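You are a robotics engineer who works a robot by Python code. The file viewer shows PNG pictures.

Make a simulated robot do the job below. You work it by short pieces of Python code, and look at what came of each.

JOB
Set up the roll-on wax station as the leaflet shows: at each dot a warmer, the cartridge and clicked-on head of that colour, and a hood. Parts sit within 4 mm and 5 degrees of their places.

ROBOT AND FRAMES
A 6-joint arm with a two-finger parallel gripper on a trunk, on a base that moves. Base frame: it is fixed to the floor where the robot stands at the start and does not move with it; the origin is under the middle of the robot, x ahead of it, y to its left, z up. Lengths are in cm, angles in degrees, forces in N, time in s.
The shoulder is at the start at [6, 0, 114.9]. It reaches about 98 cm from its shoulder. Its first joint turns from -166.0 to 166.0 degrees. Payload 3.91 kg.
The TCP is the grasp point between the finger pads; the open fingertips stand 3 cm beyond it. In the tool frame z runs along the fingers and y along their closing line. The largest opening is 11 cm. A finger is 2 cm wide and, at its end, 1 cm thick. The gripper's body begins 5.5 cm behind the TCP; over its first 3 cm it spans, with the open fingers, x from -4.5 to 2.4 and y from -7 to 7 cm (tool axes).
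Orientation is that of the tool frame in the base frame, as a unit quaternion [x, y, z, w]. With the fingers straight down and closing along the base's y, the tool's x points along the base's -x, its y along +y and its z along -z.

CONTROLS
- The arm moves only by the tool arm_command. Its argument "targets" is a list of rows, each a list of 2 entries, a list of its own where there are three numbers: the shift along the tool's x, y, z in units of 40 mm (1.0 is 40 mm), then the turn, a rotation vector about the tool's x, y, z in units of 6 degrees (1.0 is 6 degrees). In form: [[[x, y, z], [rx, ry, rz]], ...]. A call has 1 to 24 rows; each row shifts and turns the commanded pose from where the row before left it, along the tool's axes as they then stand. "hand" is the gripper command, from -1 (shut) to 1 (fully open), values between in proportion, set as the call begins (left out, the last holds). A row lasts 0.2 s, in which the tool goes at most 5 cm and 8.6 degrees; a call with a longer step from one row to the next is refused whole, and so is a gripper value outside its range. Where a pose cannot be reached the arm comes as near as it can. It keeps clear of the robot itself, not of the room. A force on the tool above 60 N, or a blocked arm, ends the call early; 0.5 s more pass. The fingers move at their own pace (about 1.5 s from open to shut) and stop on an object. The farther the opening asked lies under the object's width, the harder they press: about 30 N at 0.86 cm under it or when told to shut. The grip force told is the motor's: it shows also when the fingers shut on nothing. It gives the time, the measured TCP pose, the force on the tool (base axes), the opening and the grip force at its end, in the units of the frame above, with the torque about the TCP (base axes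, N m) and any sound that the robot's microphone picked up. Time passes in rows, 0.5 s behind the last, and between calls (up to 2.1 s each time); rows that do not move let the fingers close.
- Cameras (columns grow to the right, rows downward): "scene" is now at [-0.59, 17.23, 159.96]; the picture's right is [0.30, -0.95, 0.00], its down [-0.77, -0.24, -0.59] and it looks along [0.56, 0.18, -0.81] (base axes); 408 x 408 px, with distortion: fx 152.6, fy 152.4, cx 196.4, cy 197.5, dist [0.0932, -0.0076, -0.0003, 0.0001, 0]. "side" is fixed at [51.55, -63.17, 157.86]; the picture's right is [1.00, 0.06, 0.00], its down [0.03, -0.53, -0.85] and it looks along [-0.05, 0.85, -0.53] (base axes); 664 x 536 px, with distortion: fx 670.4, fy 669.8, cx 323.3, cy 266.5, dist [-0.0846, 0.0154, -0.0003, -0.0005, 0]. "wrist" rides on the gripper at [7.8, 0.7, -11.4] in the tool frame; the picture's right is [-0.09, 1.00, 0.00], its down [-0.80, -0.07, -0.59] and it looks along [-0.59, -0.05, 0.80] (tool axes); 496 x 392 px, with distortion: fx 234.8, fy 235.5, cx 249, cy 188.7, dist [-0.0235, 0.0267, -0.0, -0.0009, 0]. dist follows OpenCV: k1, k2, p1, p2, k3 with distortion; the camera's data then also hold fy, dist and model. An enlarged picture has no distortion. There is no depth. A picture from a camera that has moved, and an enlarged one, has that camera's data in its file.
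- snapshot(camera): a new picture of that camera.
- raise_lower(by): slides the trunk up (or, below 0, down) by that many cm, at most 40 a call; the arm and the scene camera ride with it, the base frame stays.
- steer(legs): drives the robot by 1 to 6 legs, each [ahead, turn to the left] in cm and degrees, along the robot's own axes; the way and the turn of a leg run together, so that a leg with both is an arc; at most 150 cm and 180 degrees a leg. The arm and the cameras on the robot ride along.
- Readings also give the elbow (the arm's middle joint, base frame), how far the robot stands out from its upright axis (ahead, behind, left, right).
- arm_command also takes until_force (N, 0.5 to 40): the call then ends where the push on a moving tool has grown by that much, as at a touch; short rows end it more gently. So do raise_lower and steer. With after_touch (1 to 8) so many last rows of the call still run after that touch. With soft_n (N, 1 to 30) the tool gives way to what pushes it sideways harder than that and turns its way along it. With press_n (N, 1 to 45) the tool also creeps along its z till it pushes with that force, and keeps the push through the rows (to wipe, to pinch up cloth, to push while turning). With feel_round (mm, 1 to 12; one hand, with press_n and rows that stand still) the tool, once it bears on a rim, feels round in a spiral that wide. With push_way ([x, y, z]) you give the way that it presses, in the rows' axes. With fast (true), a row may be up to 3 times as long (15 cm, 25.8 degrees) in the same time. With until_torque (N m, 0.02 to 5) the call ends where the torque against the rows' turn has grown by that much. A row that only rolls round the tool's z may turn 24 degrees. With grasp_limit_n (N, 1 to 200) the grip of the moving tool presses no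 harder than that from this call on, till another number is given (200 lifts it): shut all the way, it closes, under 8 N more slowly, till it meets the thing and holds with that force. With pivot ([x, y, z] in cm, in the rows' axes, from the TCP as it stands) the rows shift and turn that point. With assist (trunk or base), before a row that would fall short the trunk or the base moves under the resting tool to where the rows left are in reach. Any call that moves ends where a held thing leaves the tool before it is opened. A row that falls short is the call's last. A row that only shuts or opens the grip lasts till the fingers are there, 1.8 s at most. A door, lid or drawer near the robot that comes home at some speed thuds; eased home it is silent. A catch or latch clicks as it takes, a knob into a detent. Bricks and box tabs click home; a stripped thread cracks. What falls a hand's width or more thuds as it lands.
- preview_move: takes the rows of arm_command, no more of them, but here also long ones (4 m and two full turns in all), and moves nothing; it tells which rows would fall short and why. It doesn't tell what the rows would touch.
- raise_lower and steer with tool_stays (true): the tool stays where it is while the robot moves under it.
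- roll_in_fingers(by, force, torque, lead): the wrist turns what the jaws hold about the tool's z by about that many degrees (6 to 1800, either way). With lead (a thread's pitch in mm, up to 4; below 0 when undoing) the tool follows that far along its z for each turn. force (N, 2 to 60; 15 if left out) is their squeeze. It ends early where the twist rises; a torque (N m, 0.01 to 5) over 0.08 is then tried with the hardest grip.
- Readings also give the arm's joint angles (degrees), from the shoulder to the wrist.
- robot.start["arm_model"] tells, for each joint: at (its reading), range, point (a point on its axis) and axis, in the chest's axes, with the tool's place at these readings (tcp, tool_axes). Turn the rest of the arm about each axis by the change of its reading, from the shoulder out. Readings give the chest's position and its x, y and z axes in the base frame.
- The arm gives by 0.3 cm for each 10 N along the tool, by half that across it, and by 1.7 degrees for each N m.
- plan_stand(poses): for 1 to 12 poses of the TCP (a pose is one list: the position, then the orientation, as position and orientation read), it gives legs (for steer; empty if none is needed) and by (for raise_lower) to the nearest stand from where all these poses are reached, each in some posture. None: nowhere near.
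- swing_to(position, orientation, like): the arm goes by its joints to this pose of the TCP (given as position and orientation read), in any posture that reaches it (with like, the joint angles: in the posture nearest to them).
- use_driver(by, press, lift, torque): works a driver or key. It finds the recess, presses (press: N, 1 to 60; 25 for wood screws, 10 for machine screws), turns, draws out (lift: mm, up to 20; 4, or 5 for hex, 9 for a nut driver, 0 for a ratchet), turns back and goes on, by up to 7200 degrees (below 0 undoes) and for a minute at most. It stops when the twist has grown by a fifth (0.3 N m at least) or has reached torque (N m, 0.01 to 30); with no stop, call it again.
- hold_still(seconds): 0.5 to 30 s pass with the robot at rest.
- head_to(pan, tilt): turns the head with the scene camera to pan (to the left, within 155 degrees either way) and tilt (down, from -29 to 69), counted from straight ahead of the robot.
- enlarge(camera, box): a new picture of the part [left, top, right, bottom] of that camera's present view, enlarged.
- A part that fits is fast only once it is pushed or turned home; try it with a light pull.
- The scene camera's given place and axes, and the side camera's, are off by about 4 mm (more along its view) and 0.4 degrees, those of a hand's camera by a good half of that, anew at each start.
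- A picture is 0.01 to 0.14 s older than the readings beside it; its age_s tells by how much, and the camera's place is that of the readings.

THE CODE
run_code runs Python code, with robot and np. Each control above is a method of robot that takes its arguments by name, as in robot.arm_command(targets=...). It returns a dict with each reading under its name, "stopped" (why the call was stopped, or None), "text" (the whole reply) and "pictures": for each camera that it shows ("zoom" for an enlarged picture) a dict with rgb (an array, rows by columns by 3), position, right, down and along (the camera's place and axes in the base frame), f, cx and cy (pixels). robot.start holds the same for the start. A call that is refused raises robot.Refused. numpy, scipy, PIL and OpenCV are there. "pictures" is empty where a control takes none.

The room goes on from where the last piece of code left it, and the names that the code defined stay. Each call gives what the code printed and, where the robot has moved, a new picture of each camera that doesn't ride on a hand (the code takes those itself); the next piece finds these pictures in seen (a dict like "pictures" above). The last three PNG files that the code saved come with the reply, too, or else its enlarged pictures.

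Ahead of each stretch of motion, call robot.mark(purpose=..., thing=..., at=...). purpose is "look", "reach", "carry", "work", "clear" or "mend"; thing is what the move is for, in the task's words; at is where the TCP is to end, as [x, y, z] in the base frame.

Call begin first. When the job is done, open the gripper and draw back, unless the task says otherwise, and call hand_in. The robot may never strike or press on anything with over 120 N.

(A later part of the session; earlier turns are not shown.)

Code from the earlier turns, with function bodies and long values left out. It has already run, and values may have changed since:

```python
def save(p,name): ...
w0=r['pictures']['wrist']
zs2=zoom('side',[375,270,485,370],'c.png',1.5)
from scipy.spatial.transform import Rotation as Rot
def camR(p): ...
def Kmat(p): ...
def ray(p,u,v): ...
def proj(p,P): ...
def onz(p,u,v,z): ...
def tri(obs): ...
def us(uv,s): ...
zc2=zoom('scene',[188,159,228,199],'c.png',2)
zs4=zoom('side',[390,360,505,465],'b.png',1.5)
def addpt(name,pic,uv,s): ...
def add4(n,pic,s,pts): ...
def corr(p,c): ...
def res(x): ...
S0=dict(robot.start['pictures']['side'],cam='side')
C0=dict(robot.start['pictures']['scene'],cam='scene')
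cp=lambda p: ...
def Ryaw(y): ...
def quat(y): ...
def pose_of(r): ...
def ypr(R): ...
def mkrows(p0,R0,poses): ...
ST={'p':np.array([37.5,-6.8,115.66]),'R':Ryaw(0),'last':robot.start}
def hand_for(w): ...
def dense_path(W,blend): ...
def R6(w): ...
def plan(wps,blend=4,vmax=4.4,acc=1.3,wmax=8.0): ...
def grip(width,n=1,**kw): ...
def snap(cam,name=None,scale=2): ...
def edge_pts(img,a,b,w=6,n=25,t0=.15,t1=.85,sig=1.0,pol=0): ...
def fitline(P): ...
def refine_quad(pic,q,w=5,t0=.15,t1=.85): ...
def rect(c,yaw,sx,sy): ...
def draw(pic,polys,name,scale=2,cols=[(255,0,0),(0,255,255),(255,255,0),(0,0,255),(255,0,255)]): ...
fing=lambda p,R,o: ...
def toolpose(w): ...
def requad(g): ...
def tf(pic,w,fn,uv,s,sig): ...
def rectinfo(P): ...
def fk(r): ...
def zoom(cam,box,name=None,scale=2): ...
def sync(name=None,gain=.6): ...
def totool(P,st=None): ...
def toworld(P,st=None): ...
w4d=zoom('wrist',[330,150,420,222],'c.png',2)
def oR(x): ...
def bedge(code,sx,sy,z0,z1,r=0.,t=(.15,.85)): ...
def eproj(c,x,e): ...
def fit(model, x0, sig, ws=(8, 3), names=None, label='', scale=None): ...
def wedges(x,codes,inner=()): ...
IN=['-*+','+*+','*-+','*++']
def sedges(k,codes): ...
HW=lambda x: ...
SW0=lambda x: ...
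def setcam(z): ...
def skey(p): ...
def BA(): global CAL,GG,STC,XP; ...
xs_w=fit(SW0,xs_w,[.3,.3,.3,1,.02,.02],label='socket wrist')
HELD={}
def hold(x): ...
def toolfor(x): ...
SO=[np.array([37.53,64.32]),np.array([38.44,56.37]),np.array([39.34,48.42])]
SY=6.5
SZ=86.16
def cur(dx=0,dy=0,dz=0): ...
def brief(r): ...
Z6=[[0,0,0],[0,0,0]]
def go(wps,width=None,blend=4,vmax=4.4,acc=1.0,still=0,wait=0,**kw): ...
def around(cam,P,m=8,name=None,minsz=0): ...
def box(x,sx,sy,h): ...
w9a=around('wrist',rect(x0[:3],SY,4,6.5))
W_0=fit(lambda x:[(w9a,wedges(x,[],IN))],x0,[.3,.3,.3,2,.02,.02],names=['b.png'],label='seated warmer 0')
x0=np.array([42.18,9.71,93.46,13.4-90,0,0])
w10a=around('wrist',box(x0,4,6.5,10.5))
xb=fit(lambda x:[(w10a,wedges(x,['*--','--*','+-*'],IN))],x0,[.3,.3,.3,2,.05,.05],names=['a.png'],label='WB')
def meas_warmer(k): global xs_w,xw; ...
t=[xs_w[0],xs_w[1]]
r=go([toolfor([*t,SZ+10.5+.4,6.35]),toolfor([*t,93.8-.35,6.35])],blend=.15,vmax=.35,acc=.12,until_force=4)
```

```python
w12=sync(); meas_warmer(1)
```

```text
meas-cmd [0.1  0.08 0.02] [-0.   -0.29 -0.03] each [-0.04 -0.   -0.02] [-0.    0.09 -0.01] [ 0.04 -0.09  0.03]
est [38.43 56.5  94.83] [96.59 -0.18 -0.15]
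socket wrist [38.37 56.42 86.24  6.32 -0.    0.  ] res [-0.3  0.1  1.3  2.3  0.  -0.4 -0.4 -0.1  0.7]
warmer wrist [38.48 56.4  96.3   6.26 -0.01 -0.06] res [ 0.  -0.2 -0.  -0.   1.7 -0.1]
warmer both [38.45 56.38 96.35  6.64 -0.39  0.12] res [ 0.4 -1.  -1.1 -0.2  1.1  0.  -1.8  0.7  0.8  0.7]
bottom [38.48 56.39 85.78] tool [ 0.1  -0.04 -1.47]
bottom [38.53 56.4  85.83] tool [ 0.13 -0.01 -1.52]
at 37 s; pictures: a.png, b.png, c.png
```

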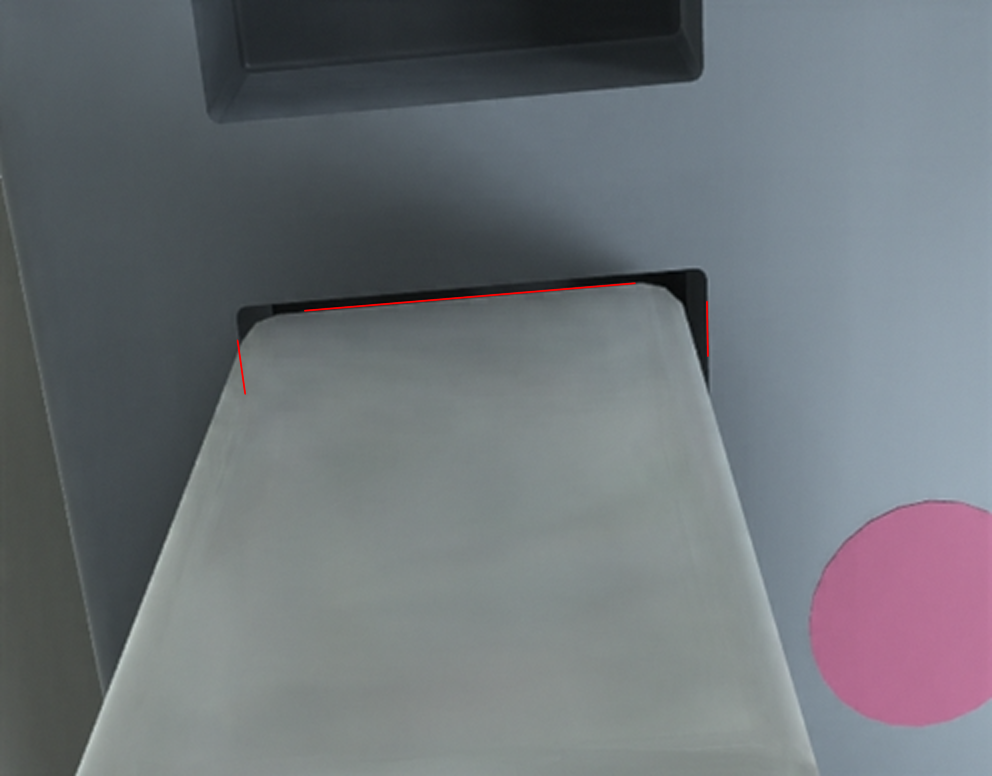

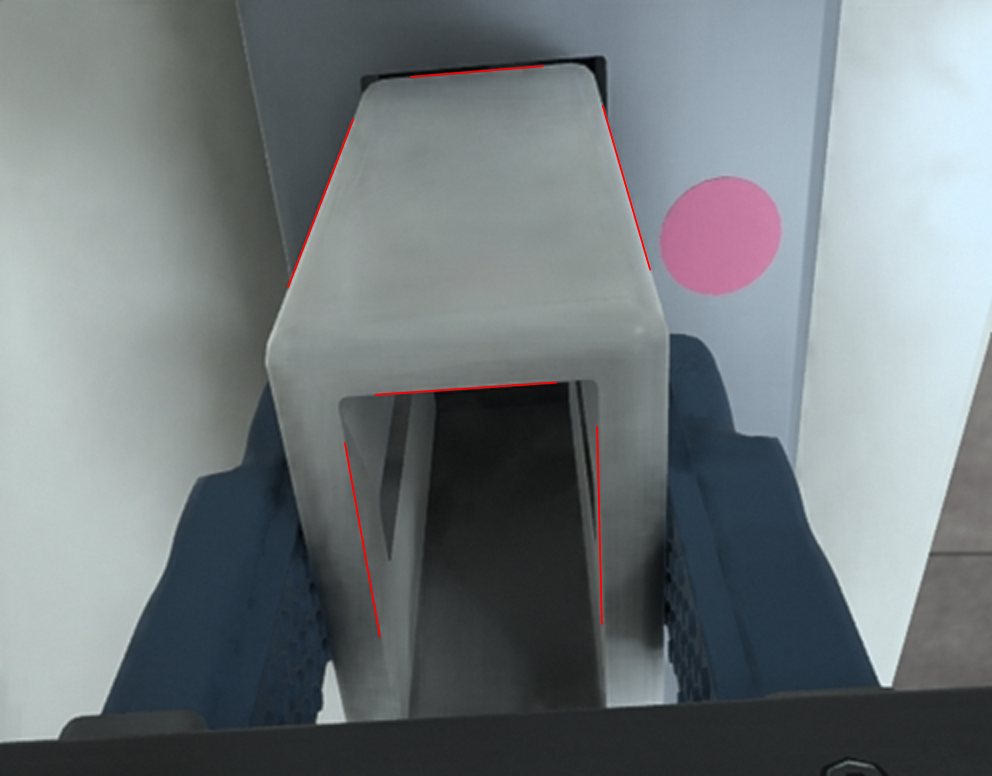

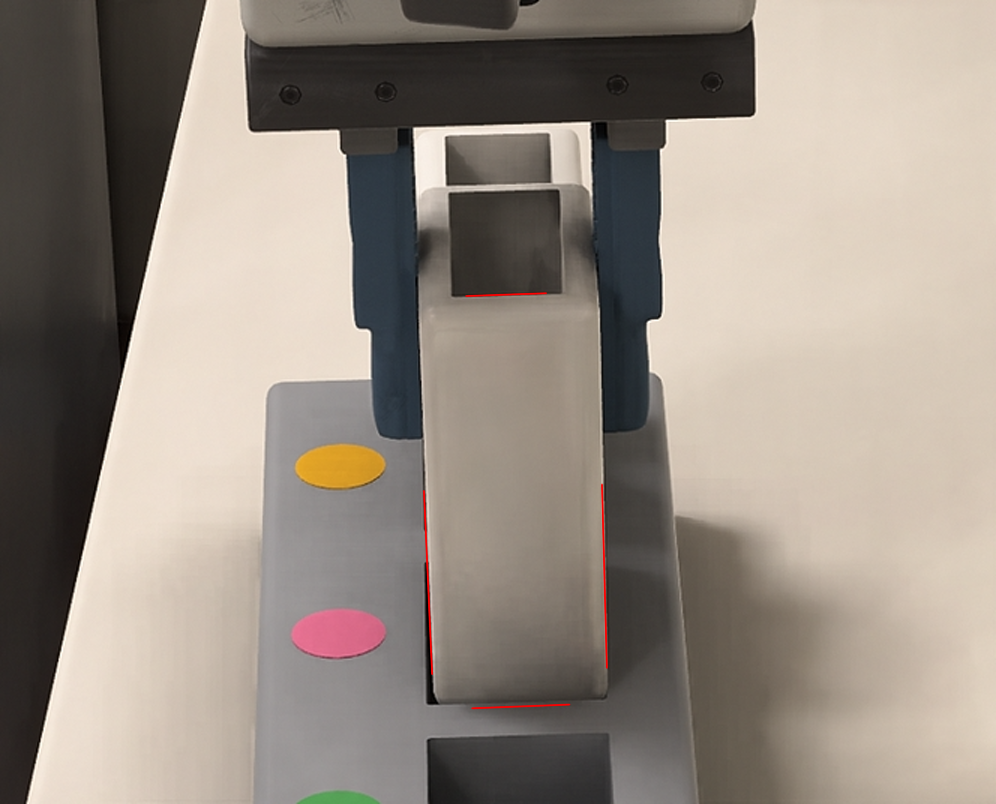

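```python
r=go([cur(-.13,0,-.3),cur(-.13,0,-2.9)],blend=.1,vmax=.35,acc=.12,until_force=6)
print(toworld(HELD['p']))
```

```text
t 39.8 pos [38.31 56.43 92.41] ypr [96.65 -0.33 -0.14] F [0.4, 0.6, 1.0] T [-0.07, 0.03, 0.01] open 3.99 grip 29.7 stop stopped in row 12: the force on the tool changed by as much as was ask
[38.3  56.39 93.9 ]
at 40 s; pictures: scene, side
```

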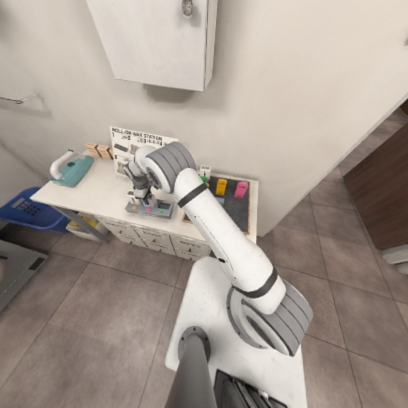

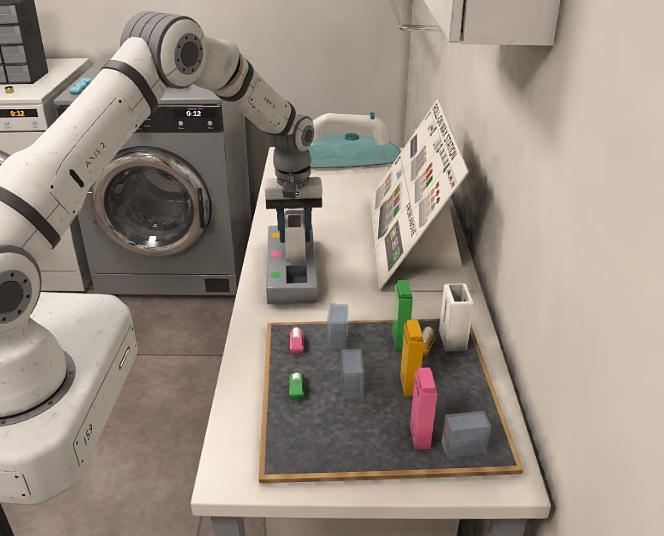

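```python
robot.mark(purpose='clear',thing='warmer',at=[38.3,56.5,98.6])
r=go([cur(dz=6.2)],width=5.6,wait=2,vmax=3)
w13=sync(); x0=np.array([*SO[1],93.8,SY,0,0]); w13a=around('wrist',rect(x0[:3],SY,4,6.5))
W_1=fit(lambda x:[(w13a,wedges(x,[],IN))],x0,[.3,.3,.3,2,.02,.02],label='seated warmer 1')
robot.mark(purpose='reach',thing='warmer',at=[68.92,32.6,91.85])
r=go([[50,43,102,96],[68.92,32.6,102,95.25],[68.92,32.6,98,95.25]],blend=[8,3.5])
w14=sync('b.png'); x0=np.array([68.92,32.6,93.46,5.25,0,0]); w14a=around('wrist',box(x0,4,6.5,10.5))
xc=fit(lambda x:[(w14a,wedges(x,['*--','--*','+-*'],IN))],x0,[.3,.3,.3,2,.05,.05],names=['a.png'],label='WC')
```

```text
t 42.1 pos [38.19 56.3  98.56] ypr [96.65 -0.33 -0.14] F [-0.3, -0.7, 0.0] T [-0.03, -0.05, 0.01] open 5.57 grip 0.1 stop None
meas-cmd [-0.07 -0.14 -0.02] [ 0.03 -0.04  0.03] each [-0.04 -0.06 -0.03] [-0.01  0.1  -0.02] [ 0.06 -0.04  0.05]
est [38.26 56.41 98.6 ] [96.61 -0.21 -0.12]
seated warmer 1 [38.33 56.43 93.79  6.66  0.   -0.  ] res [-0.2 -0.  -0.1  0. ]
t 45.4 pos [68.98 32.69 97.78] ypr [95.19  0.41  0.06] F [-0.6, 0.3, 0.0] T [0.0, 0.0, 0.0] open 5.57 grip 0.1 stop None
meas-cmd [-0.01  0.1  -0.2 ] [-0.05  0.34  0.08] each [ 0.07 -0.01 -0.02] [-0.09  0.04  0.01] [ 0.03 -0.03  0.01]
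est [68.92 32.66 97.88] [95.21  0.27  0.07]
WC [68.82 32.58 93.53  5.36 -0.   -0.01] res [ 0.  -0.   0.   0.  -0.  -0.2  0.1]
at 45 s; pictures: scene, side, b.png, a.png
```

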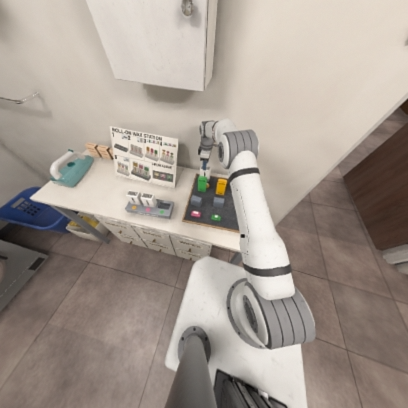

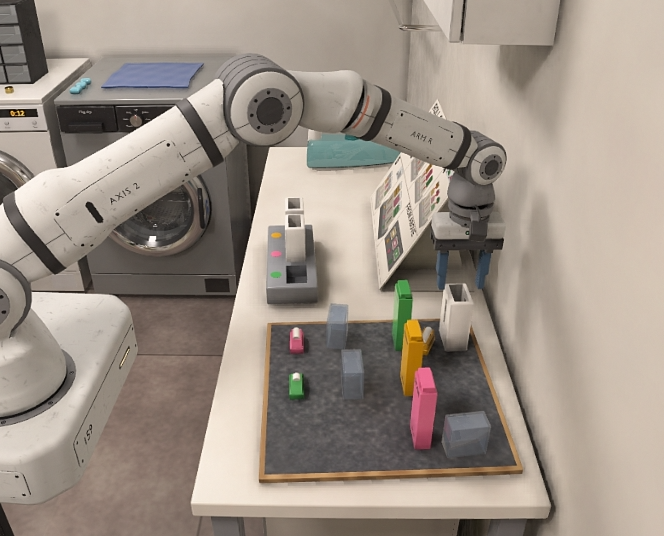

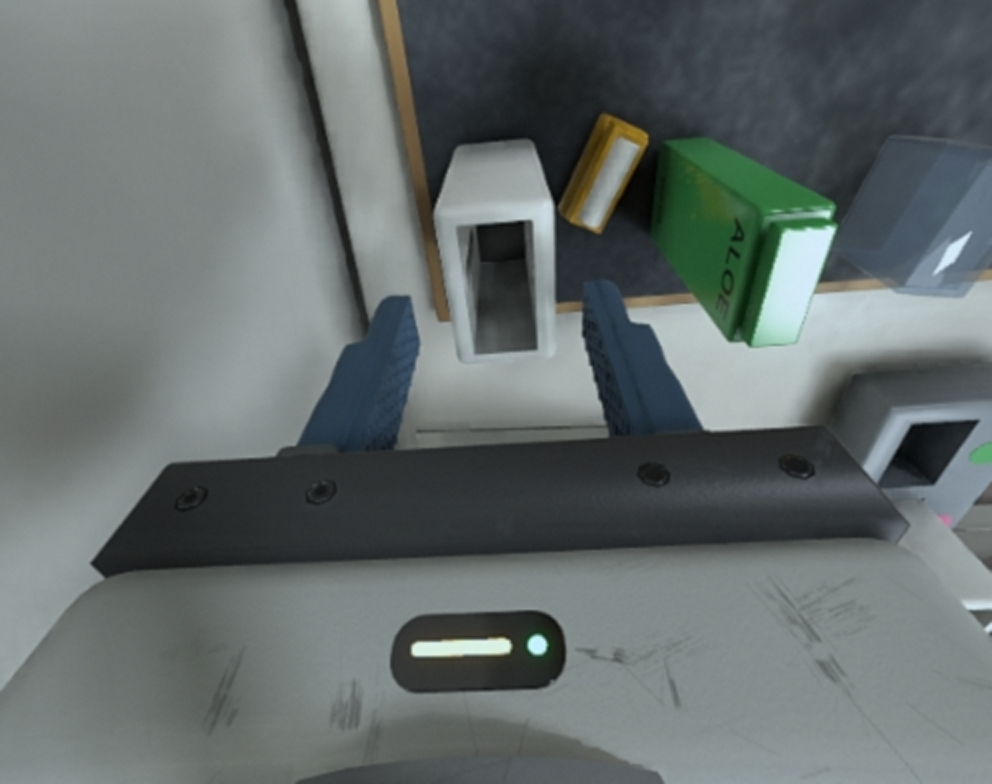

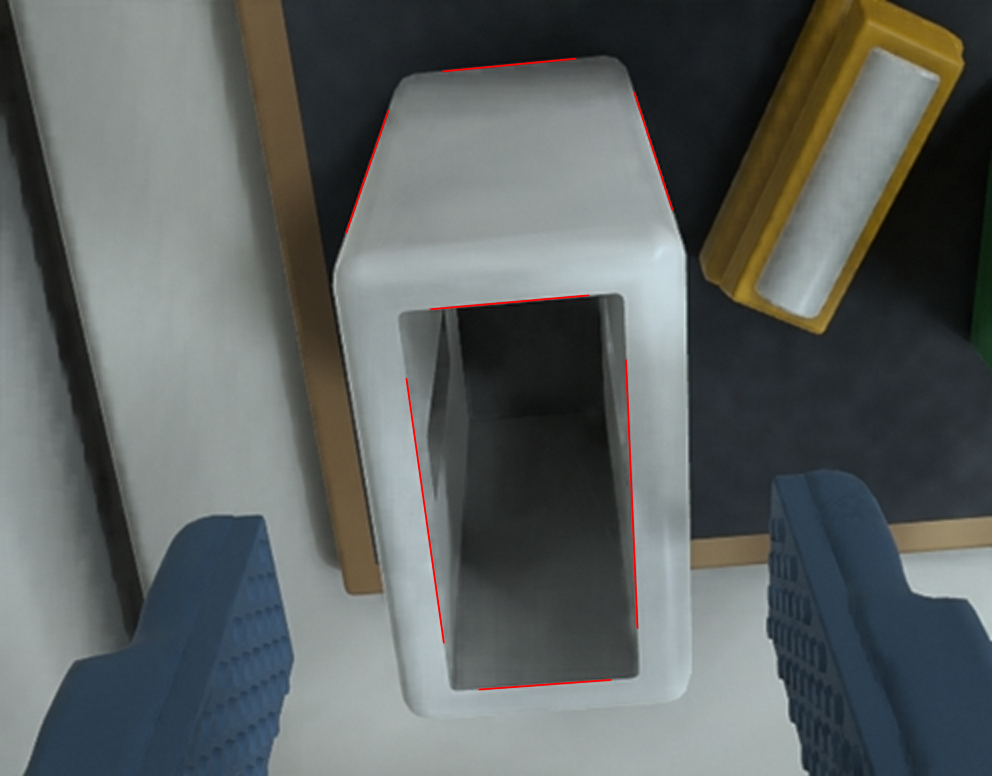

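```python
w14h=zoom('wrist',[258,50,346,122]); w14c=zoom('wrist',[310,62,440,180])
r=go([np.r_[xc[:2],96.5,ypr(ST['R'])],np.r_[xc[:2],91.85,ypr(ST['R'])]],blend=1,vmax=2.2,acc=.8)
r=grip(0,n=2); assert 3.7<r['opening']<4.2
hold(xc)
robot.mark(purpose='carry',thing='warmer',at=[*SO[2],92.2])
r=go([[68.8,32.8,97,95.3],[66,41,99,95.6],[52,42,99.5,96],[*SO[2],99,96.5],[*SO[2],95.75,96.5]],blend=[2.5,4,5,2.5],acc=.6,vmax=3.6)
w15=sync(); meas_warmer(2)
```

```text
t 47.0 pos [68.81 32.64 91.83] ypr [95.19  0.41  0.06] F [-1.0, 0.7, 0.5] T [-0.01, 0.01, 0.01] open 5.57 grip 0.1 stop None
t 48.4 pos [68.78 32.62 91.78] ypr [95.19  0.41  0.06] F [0.2, -1.0, -1.3] T [0.0, -0.02, -0.01] open 3.97 grip 29.9 stop None
    {'mean force': [0.1, 0.04, 0.19]}
t 52.4 pos [39.21 48.28 95.57] ypr [96.49 -0.08  0.09] F [0.4, 0.5, -0.9] T [0.03, 0.0, 0.03] open 3.97 grip 29.7 stop None
meas-cmd [-0.07 -0.07 -0.16] [ 0.12 -0.13  0.03] each [-0.06 -0.07 -0.02] [-0.01  0.07 -0.02] [ 0.07 -0.    0.04]
est [39.3  48.38 95.65] [96.59 -0.1   0.02]
socket wrist [39.27 48.44 86.16  6.47  0.   -0.  ] res [-0.  -0.   0.1 -0.1 -0.2 -0.1]
warmer wrist [39.3  48.45 97.28  6.53 -0.2  -0.11] res [ 0.   0.  -0.2  0.   2.3  0. ]
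warmer both [39.31 48.48 97.22  6.44 -0.45 -0.16] res [ 0.2 -1.2 -0.5 -0.1  1.8  0.2 -0.2  0.5  0.7  0.3]
bottom [39.34 48.43 86.76] tool [-0.07 -0.01 -1.63]
bottom [39.39 48.45 86.7 ] tool [-0.1  -0.02 -1.57]
at 52 s; pictures: scene, side, a.png, b.png, c.png
```

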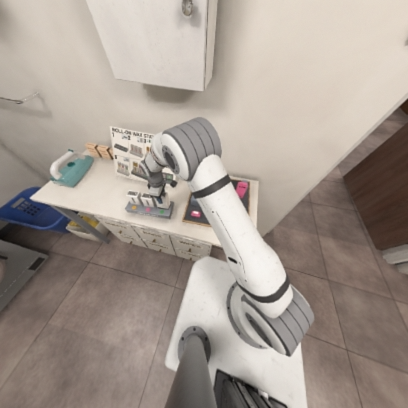

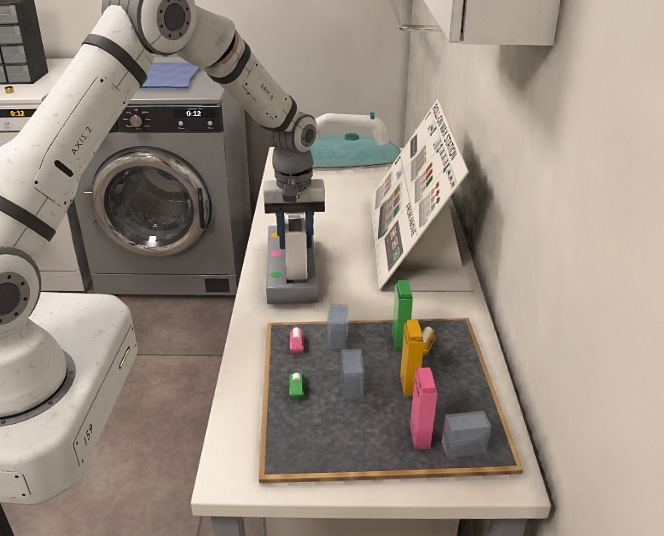

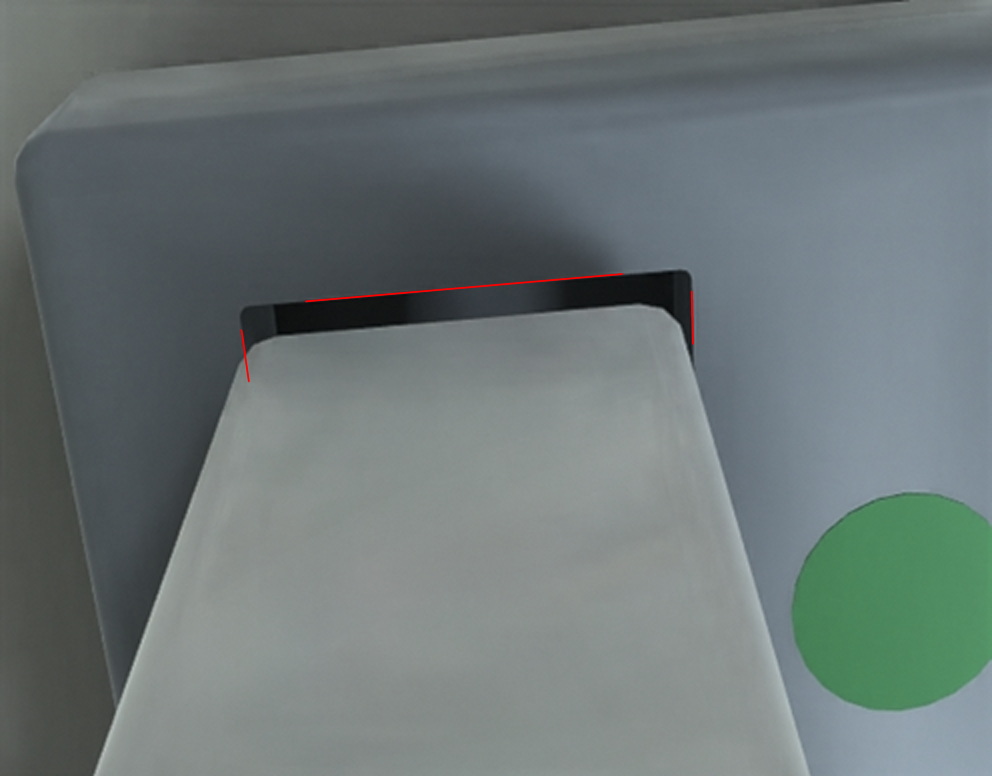

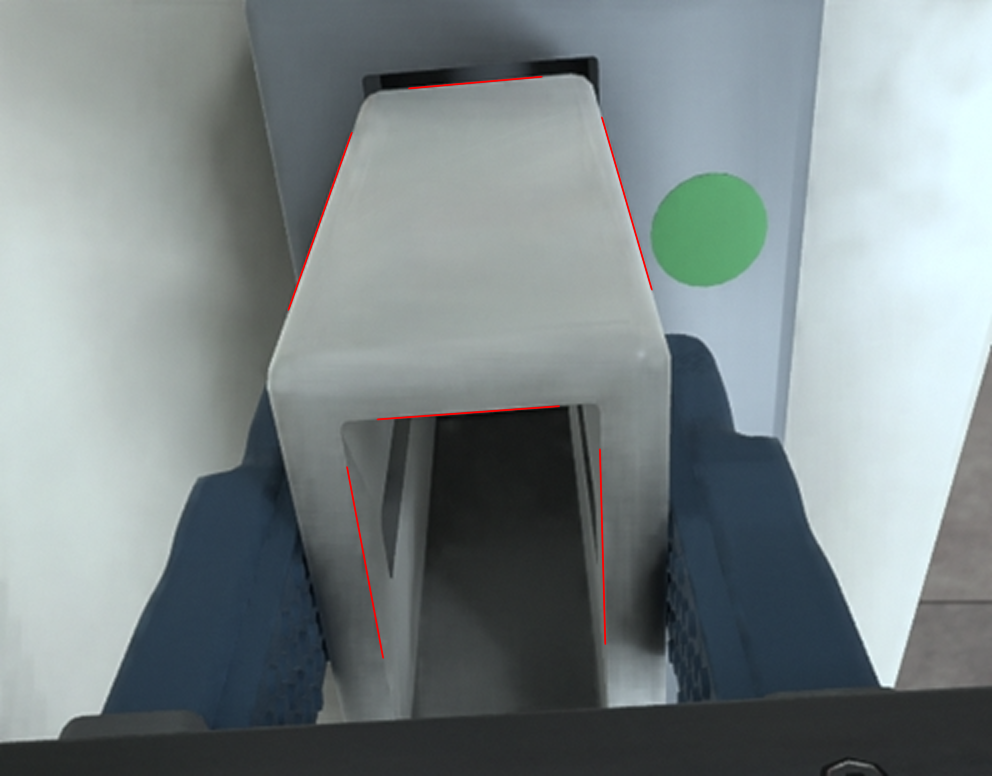

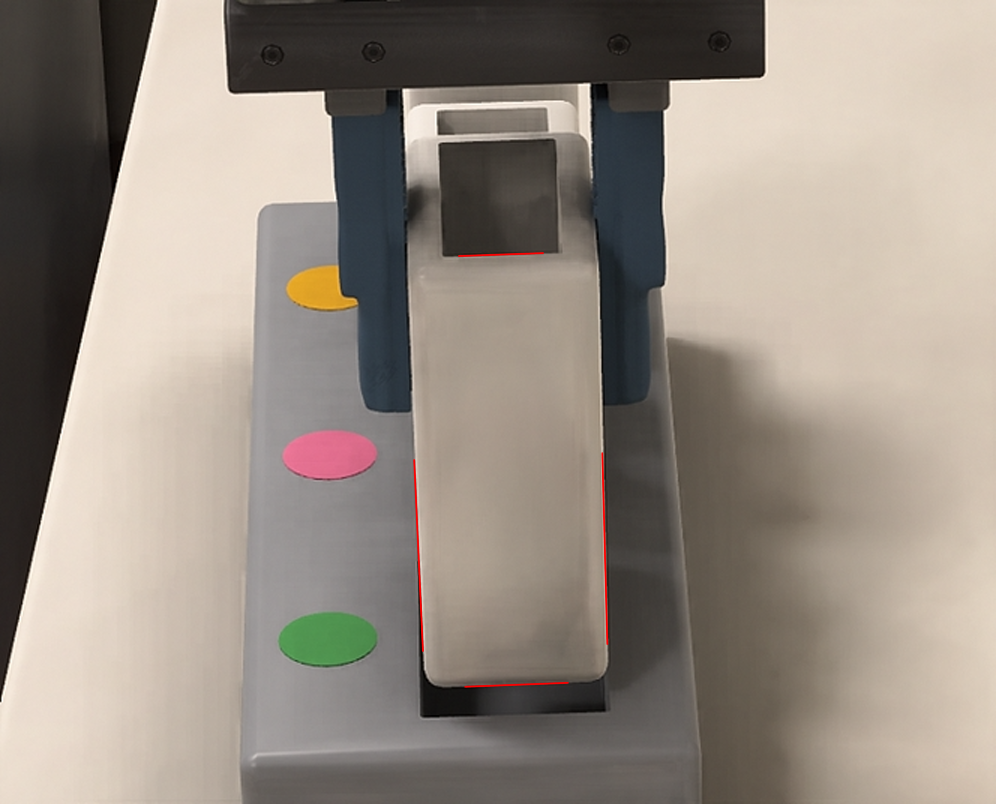

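```python
hold(xw)
r=go([cur(-.07,.01,-.3),cur(-.06,.01,-3.9)],blend=.1,vmax=.35,acc=.12,until_force=6)
print(toworld(HELD['p']))
def E_(codes,sx,sy,z0,z1,r): return [bedge(c[0] if isinstance(c,tuple) else c,sx,sy,z0,z1,r,c[1] if isinstance(c,tuple) else (.15,.85)) for c in codes]
def cedges(x,body,neck=()):
    sx,sy,h,nx,ny,nh=x[6:12] if len(x)>6 else CD
    return E_(body,sx,sy,-h,-nh,.2)+E_(neck,nx,ny,-nh,0,.1)
xg=fit(lambda x:[(w14c,cedges(x,['*--','--*','++*','+*-'],['-*+','*++'])),(zs2,cedges(x,['-+*','-*-',('+-*',(.65,.95)),('*--',(.05,.4))],['*++','+*+'])),(zc2,cedges(x,['-+*','-*-'],['+*+'])),(w4d,cedges(x,['-*-','-+*','*--','+-*']))],[59.45,31.66,94.95,5.2,0,0,2.35,4.95,12,1.75,4.35,.8],[.3,.3,.3,2,.02,.02,.2,.2,.3,.2,.2,.05],ws=(6,3),names=['a.png','b.png',None,None])
```

```text
t 55.7 pos [39.19 48.49 92.12] ypr [96.49 -0.15  0.17] F [0.0, -0.5, 1.4] T [0.04, -0.02, -0.01] open 3.97 grip 30.5 stop stopped in row 14: the force on the tool changed by as much as was ask
[39.24 48.46 93.75]
 [59.4  31.66 94.9   5.42  0.    0.    2.34  5.04 11.88  1.95  4.61  0.8 ] res [-1.2 -0.5 -0.3 -0.7 -0.  -0.3  0.5  0.3  1.8 -0.1  0.3  0.4 -0.5  0.2 -0.2 -1.6  0.2  0.3  0.2]
at 56 s; pictures: scene, side, a.png, b.png
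```

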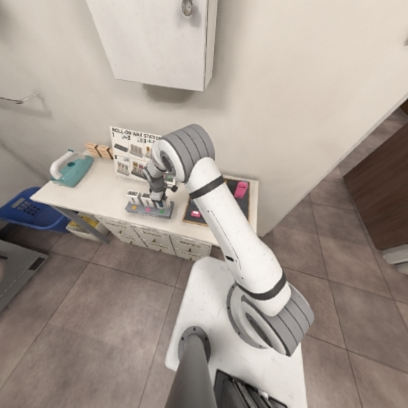

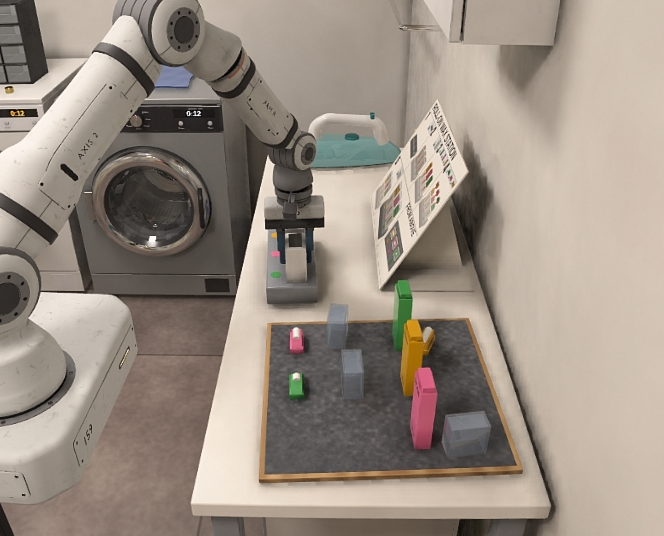

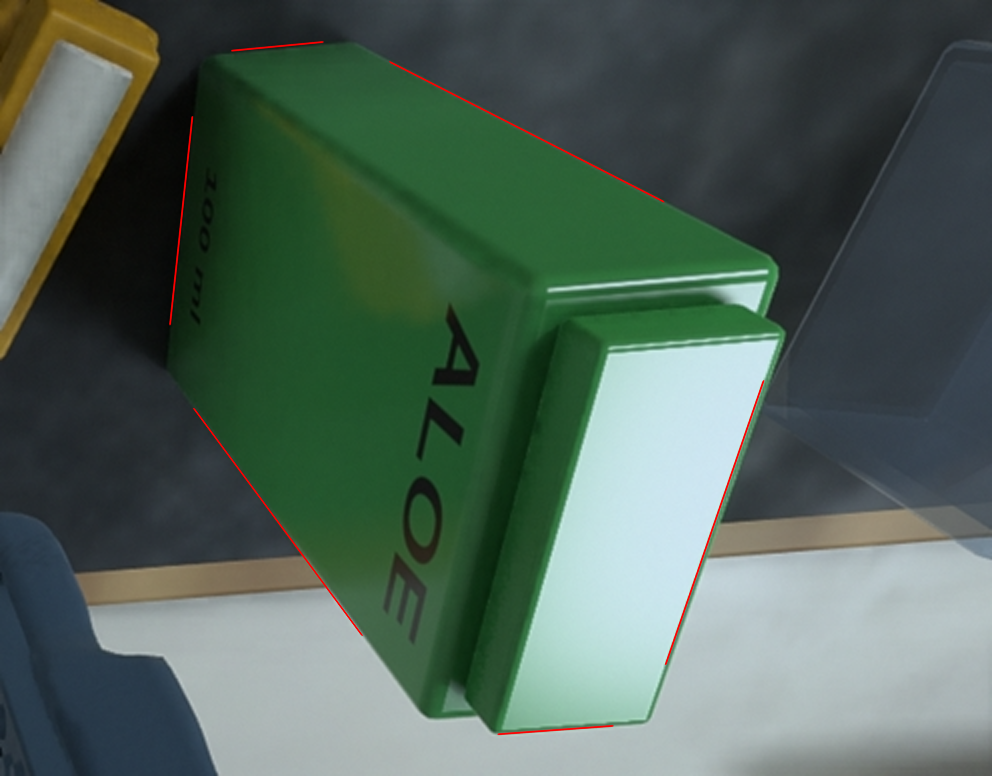

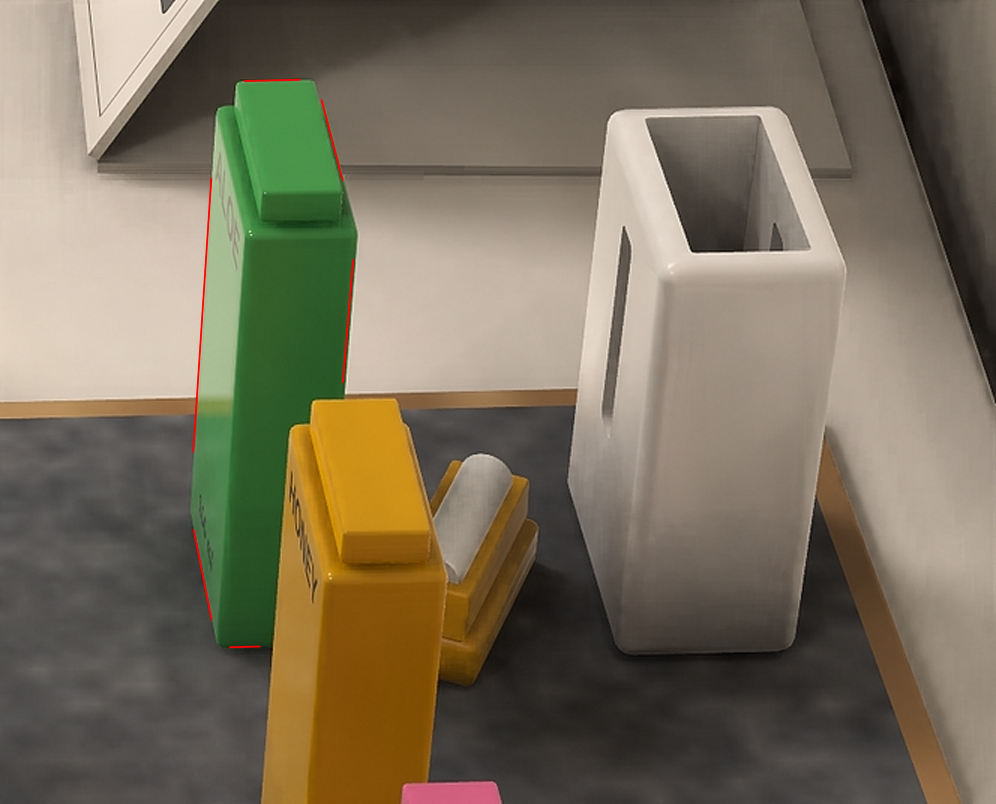

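```python
def hitplane(pic,uv,x,axis,val):
    o,d=ray(cp(pic),*uv); R=oR(x); o=R.T@(o-x[:3]); d=R.T@d; return o+d*(val-o[axis])/d[axis]
print('floor',hitplane(w10a,us((530,415),2),xb,1,2.58),hitplane(w9a,us((540,311),2),W_0,1,2.58))
robot.mark(purpose='clear',thing='warmer',at=[39.25,48.4,98.4])
r=go([cur(dz=6.3)],width=5.2,wait=2,vmax=3)
w16=sync(); x0=np.array([*SO[2],93.8,SY,0,0]); w16a=around('wrist',rect(x0[:3],SY,4,6.5))
W_2=fit(lambda x:[(w16a,wedges(x,[],IN))],x0,[.3,.3,.3,2,.02,.02],label='seated warmer 2')
robot.mark(purpose='reach',thing='honey cartridge',at=[60.5,20.22,95])
r=go([[46,37,101.5,96],[60.5,20.22,102,95.2],[60.5,20.22,99,95.2]],blend=[6,3],width=4.0)
w17=sync('b.png'); x0=np.array([60.5,20.22,94.92,5.2,0,0]); w17a=around('wrist',box(x0,2.4,5,12),name='a.png')
s17=around('side',box([*SO[1],94,SY],5,23,1),name='c.png',minsz=90); c17=around('scene',box([*SO[1],94,SY],5,23,1),minsz=60)
WS=[fit(lambda x:[(s17,wedges(x,[],IN)),(c17,wedges(x,[],IN))],[*SO[k],93.8,SY,0,0],[.3,.3,.3,2,.02,.02],ws=(3,2),label=f'fixed cams warmer {k}') for k in range(3)]
```

```text
floor [ 0.05  2.58 -9.25] [ 0.    2.58 -9.07]
t 58.5 pos [39.13 48.41 98.37] ypr [96.49 -0.15  0.17] F [0.8, -0.8, -0.3] T [0.01, -0.01, -0.02] open 5.19 grip 0.0 stop None
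meas-cmd [-0.05  0.05 -0.03] [-0.   -0.05  0.14] each [-0.06 -0.03 -0.02] [-0.01  0.03 -0.1 ] [ 0.07 -0.    0.11]
est [39.21 48.42 98.4 ] [96.59 -0.14  0.13]
seated warmer 2 [39.32 48.52 93.81  6.67  0.    0.  ] res [-0.2 -0.   0.  -0. ]
t 61.4 pos [60.44 19.95 99.14] ypr [95.11  0.07 -0.25] F [0.8, -0.1, -1.0] T [-0.04, 0.0, 0.0] open 3.96 grip 0.0 stop None
meas-cmd [-0.03 -0.23  0.14] [-0.02  0.05 -0.19] each [-0.03 -0.04 -0.  ] [-0.02  0.04 -0.07] [ 0.05 -0.    0.07]
est [60.48 20.08 99.09] [95.18  0.04 -0.15]
fixed cams warmer 0 [37.53 64.33 93.84  6.5  -0.   -0.  ] res [ 0.2 -0.3 -0.1  0.2  0.2 -0.  -0.2  0.3]
fixed cams warmer 1 [38.38 56.35 93.84  6.36 -0.   -0.  ] res [ 0.2 -0.3 -0.3  0.2  0.2 -0.  -0.2  0.3]
fixed cams warmer 2 [39.31 48.5  93.85  6.43 -0.   -0.  ] res [ 0.5 -0.5 -0.2  0.3  0.2 -0.2 -0.3  0.2]
at 61 s; pictures: scene, side, b.png, a.png, c.png
```

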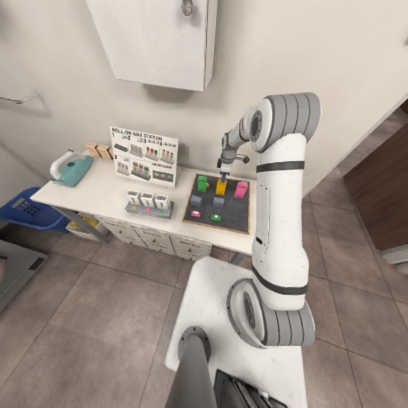

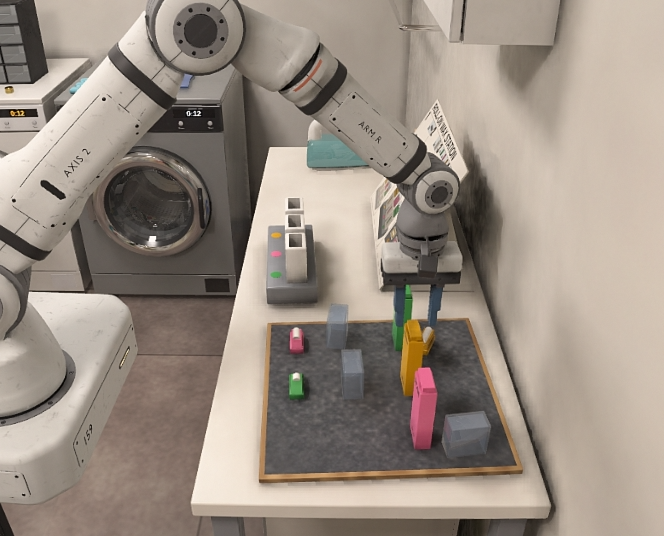

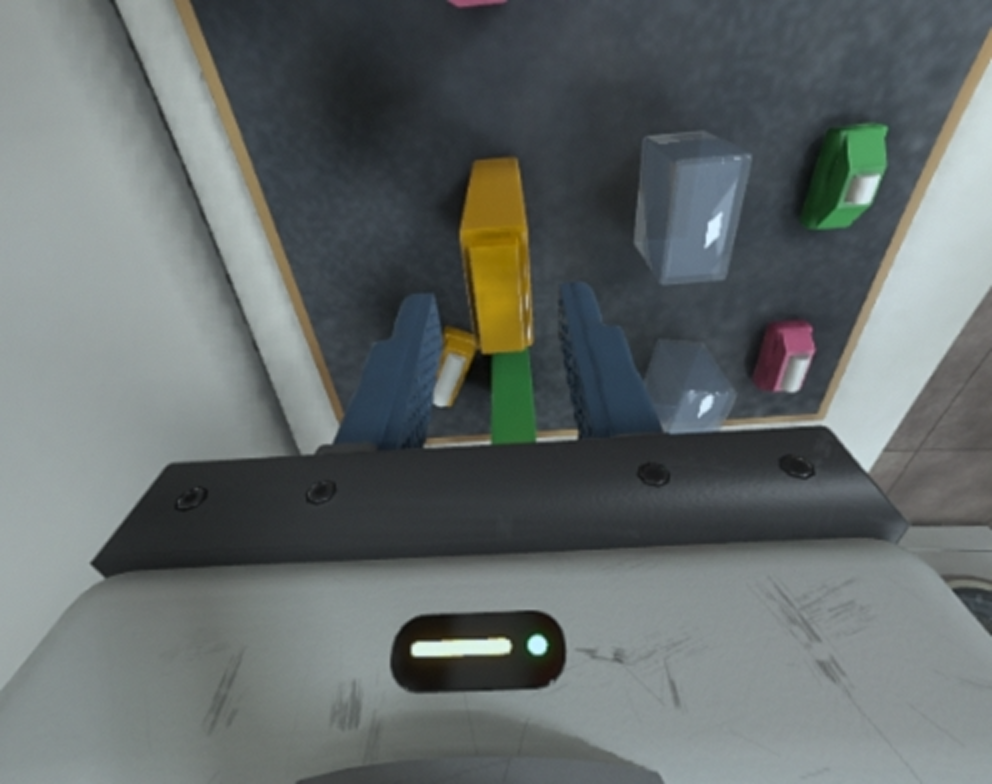

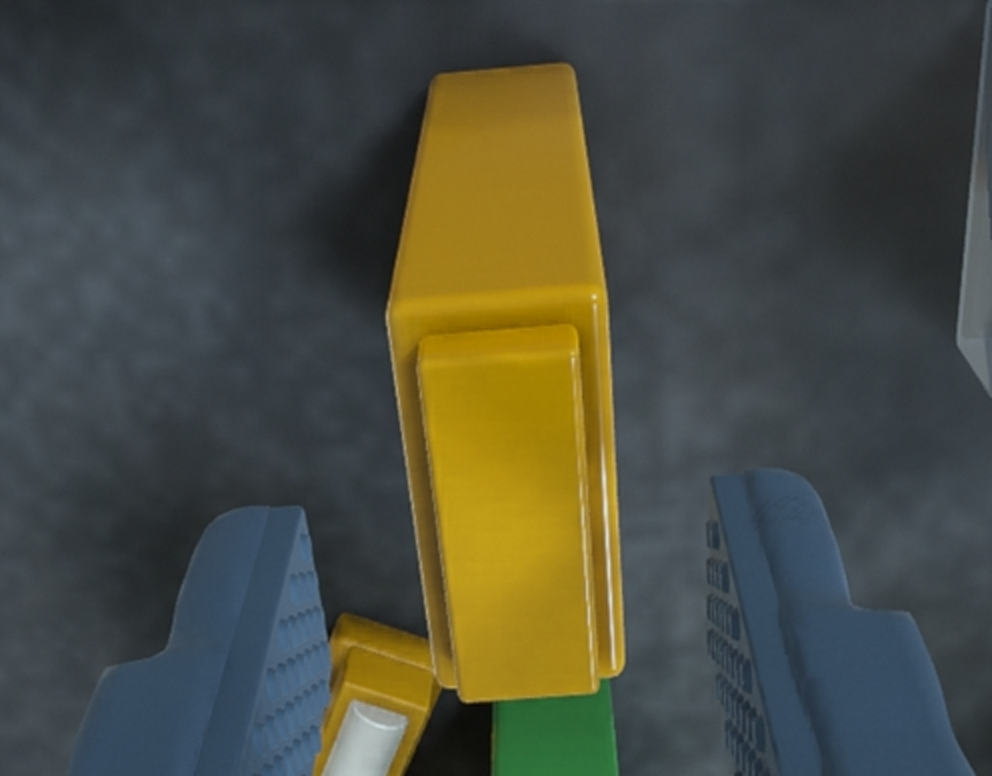

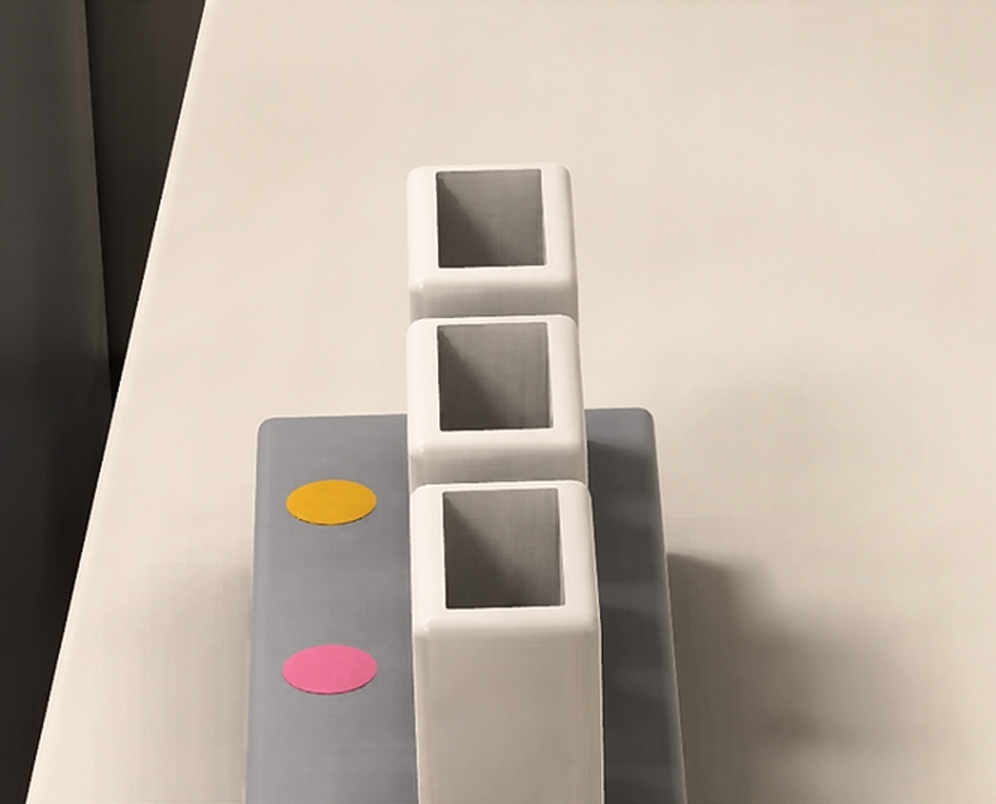

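```python
CT=lambda x:cedges(x,['*--','--*','+-*','-*+','+*+'],['*++'])
xy=fit(lambda x:[(w17a,CT(x)),(zs2,cedges(x,[('-+*',(.4,.9)),('+-*',(.65,.95))],['*++'])),(zs4,cedges(x,[('-+*',(.05,.25)),'-*-',('*--',(.05,.45))])),(zc2,cedges(x,['-+*','-*-','--*'],['+*+']))],[60.5,20.22,94.92,5.2,0,0,2.35,4.95,11.9,1.75,4.35,.8],[.3,.3,.05,2,.02,.02,.2,.2,.3,.02,.02,.02],ws=(8,3))
CD=(2.38,4.98,11.92,1.76,4.36,.8)
xy=fit(lambda x:[(w17a,CT(x))],xy[:6],[.3,.3,.05,2,.05,.05],ws=(4,2.5),names=['a.png'],label='honey')
```

```text
[60.49 20.26 94.97  4.72 -0.01  0.    2.39  4.98 12.02  1.75  4.35  0.8 ] res [-0.7 -0.4 -0.2 -1.2 -0.4 -0.   0.1  3.  -2.5  0.1  0.8  0.8 -0.   0.8  0.2  0.3]
honey [60.47 20.25 94.98  5.05 -0.01  0.01] res [-0.3 -0.2  0.1 -0.7  0.8  0.2]
at 61 s; pictures: a.png
```

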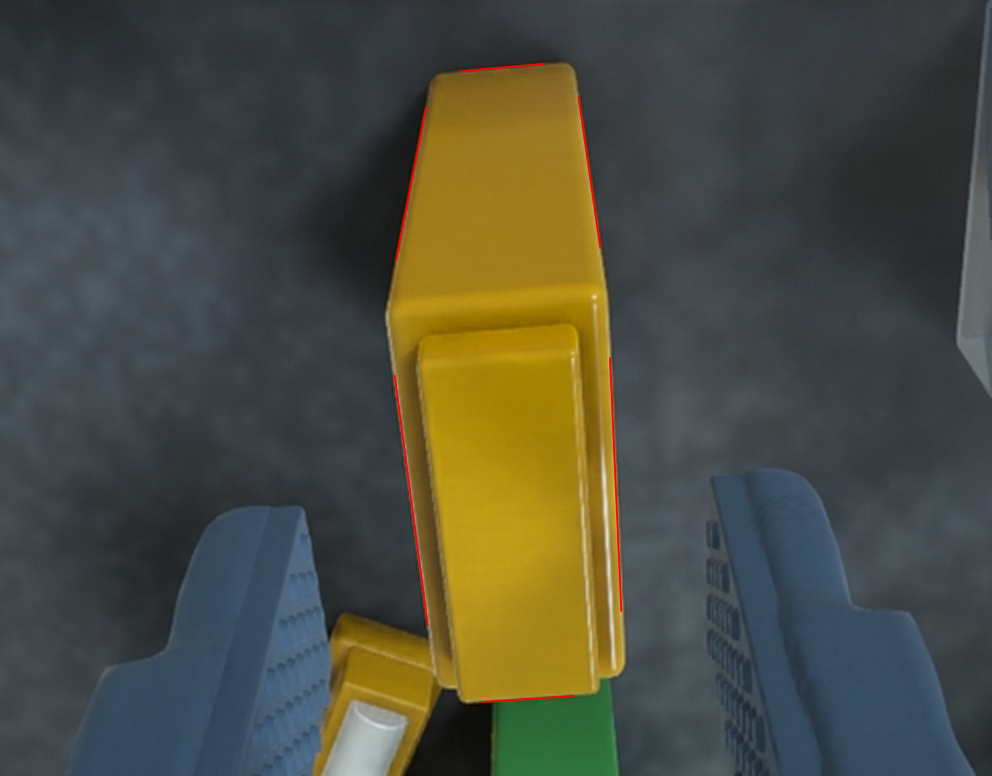

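```python
r=go([np.r_[xy[:2],98,ypr(ST['R'])],np.r_[xy[:2],95.3,ypr(ST['R'])]],blend=1,vmax=2,acc=.7)
r=grip(0,n=2); assert 2.1<r['opening']<2.6
hold(xy); a0=zoom('wrist',[190,75,310,225],'a.png')
robot.mark(purpose='carry',thing='honey cartridge',at=[37.5,64.3,97])
r=go([cur(dz=1.2)],vmax=.6,acc=.3)
a1=zoom('wrist',[190,75,310,225],'b.png')
```

```text
t 62.9 pos [60.46 20.43 95.25] ypr [95.11  0.07 -0.25] F [0.6, 0.2, -0.4] T [0.0, 0.0, -0.03] open 3.96 grip 0.1 stop None
t 63.8 pos [60.48 20.44 95.21] ypr [95.11  0.07 -0.25] F [0.1, 0.3, -1.2] T [-0.01, -0.01, 0.02] open 2.33 grip 30.1 stop None
    {'mean force': [-0.01, 0.03, -0.14]}
t 65.0 pos [60.42 20.43 96.51] ypr [95.11 -0.01 -0.16] F [-1.1, -0.2, -1.1] T [0.04, -0.01, 0.02] open 2.33 grip 29.5 stop None
at 65 s; pictures: scene, side, a.png, b.png
```

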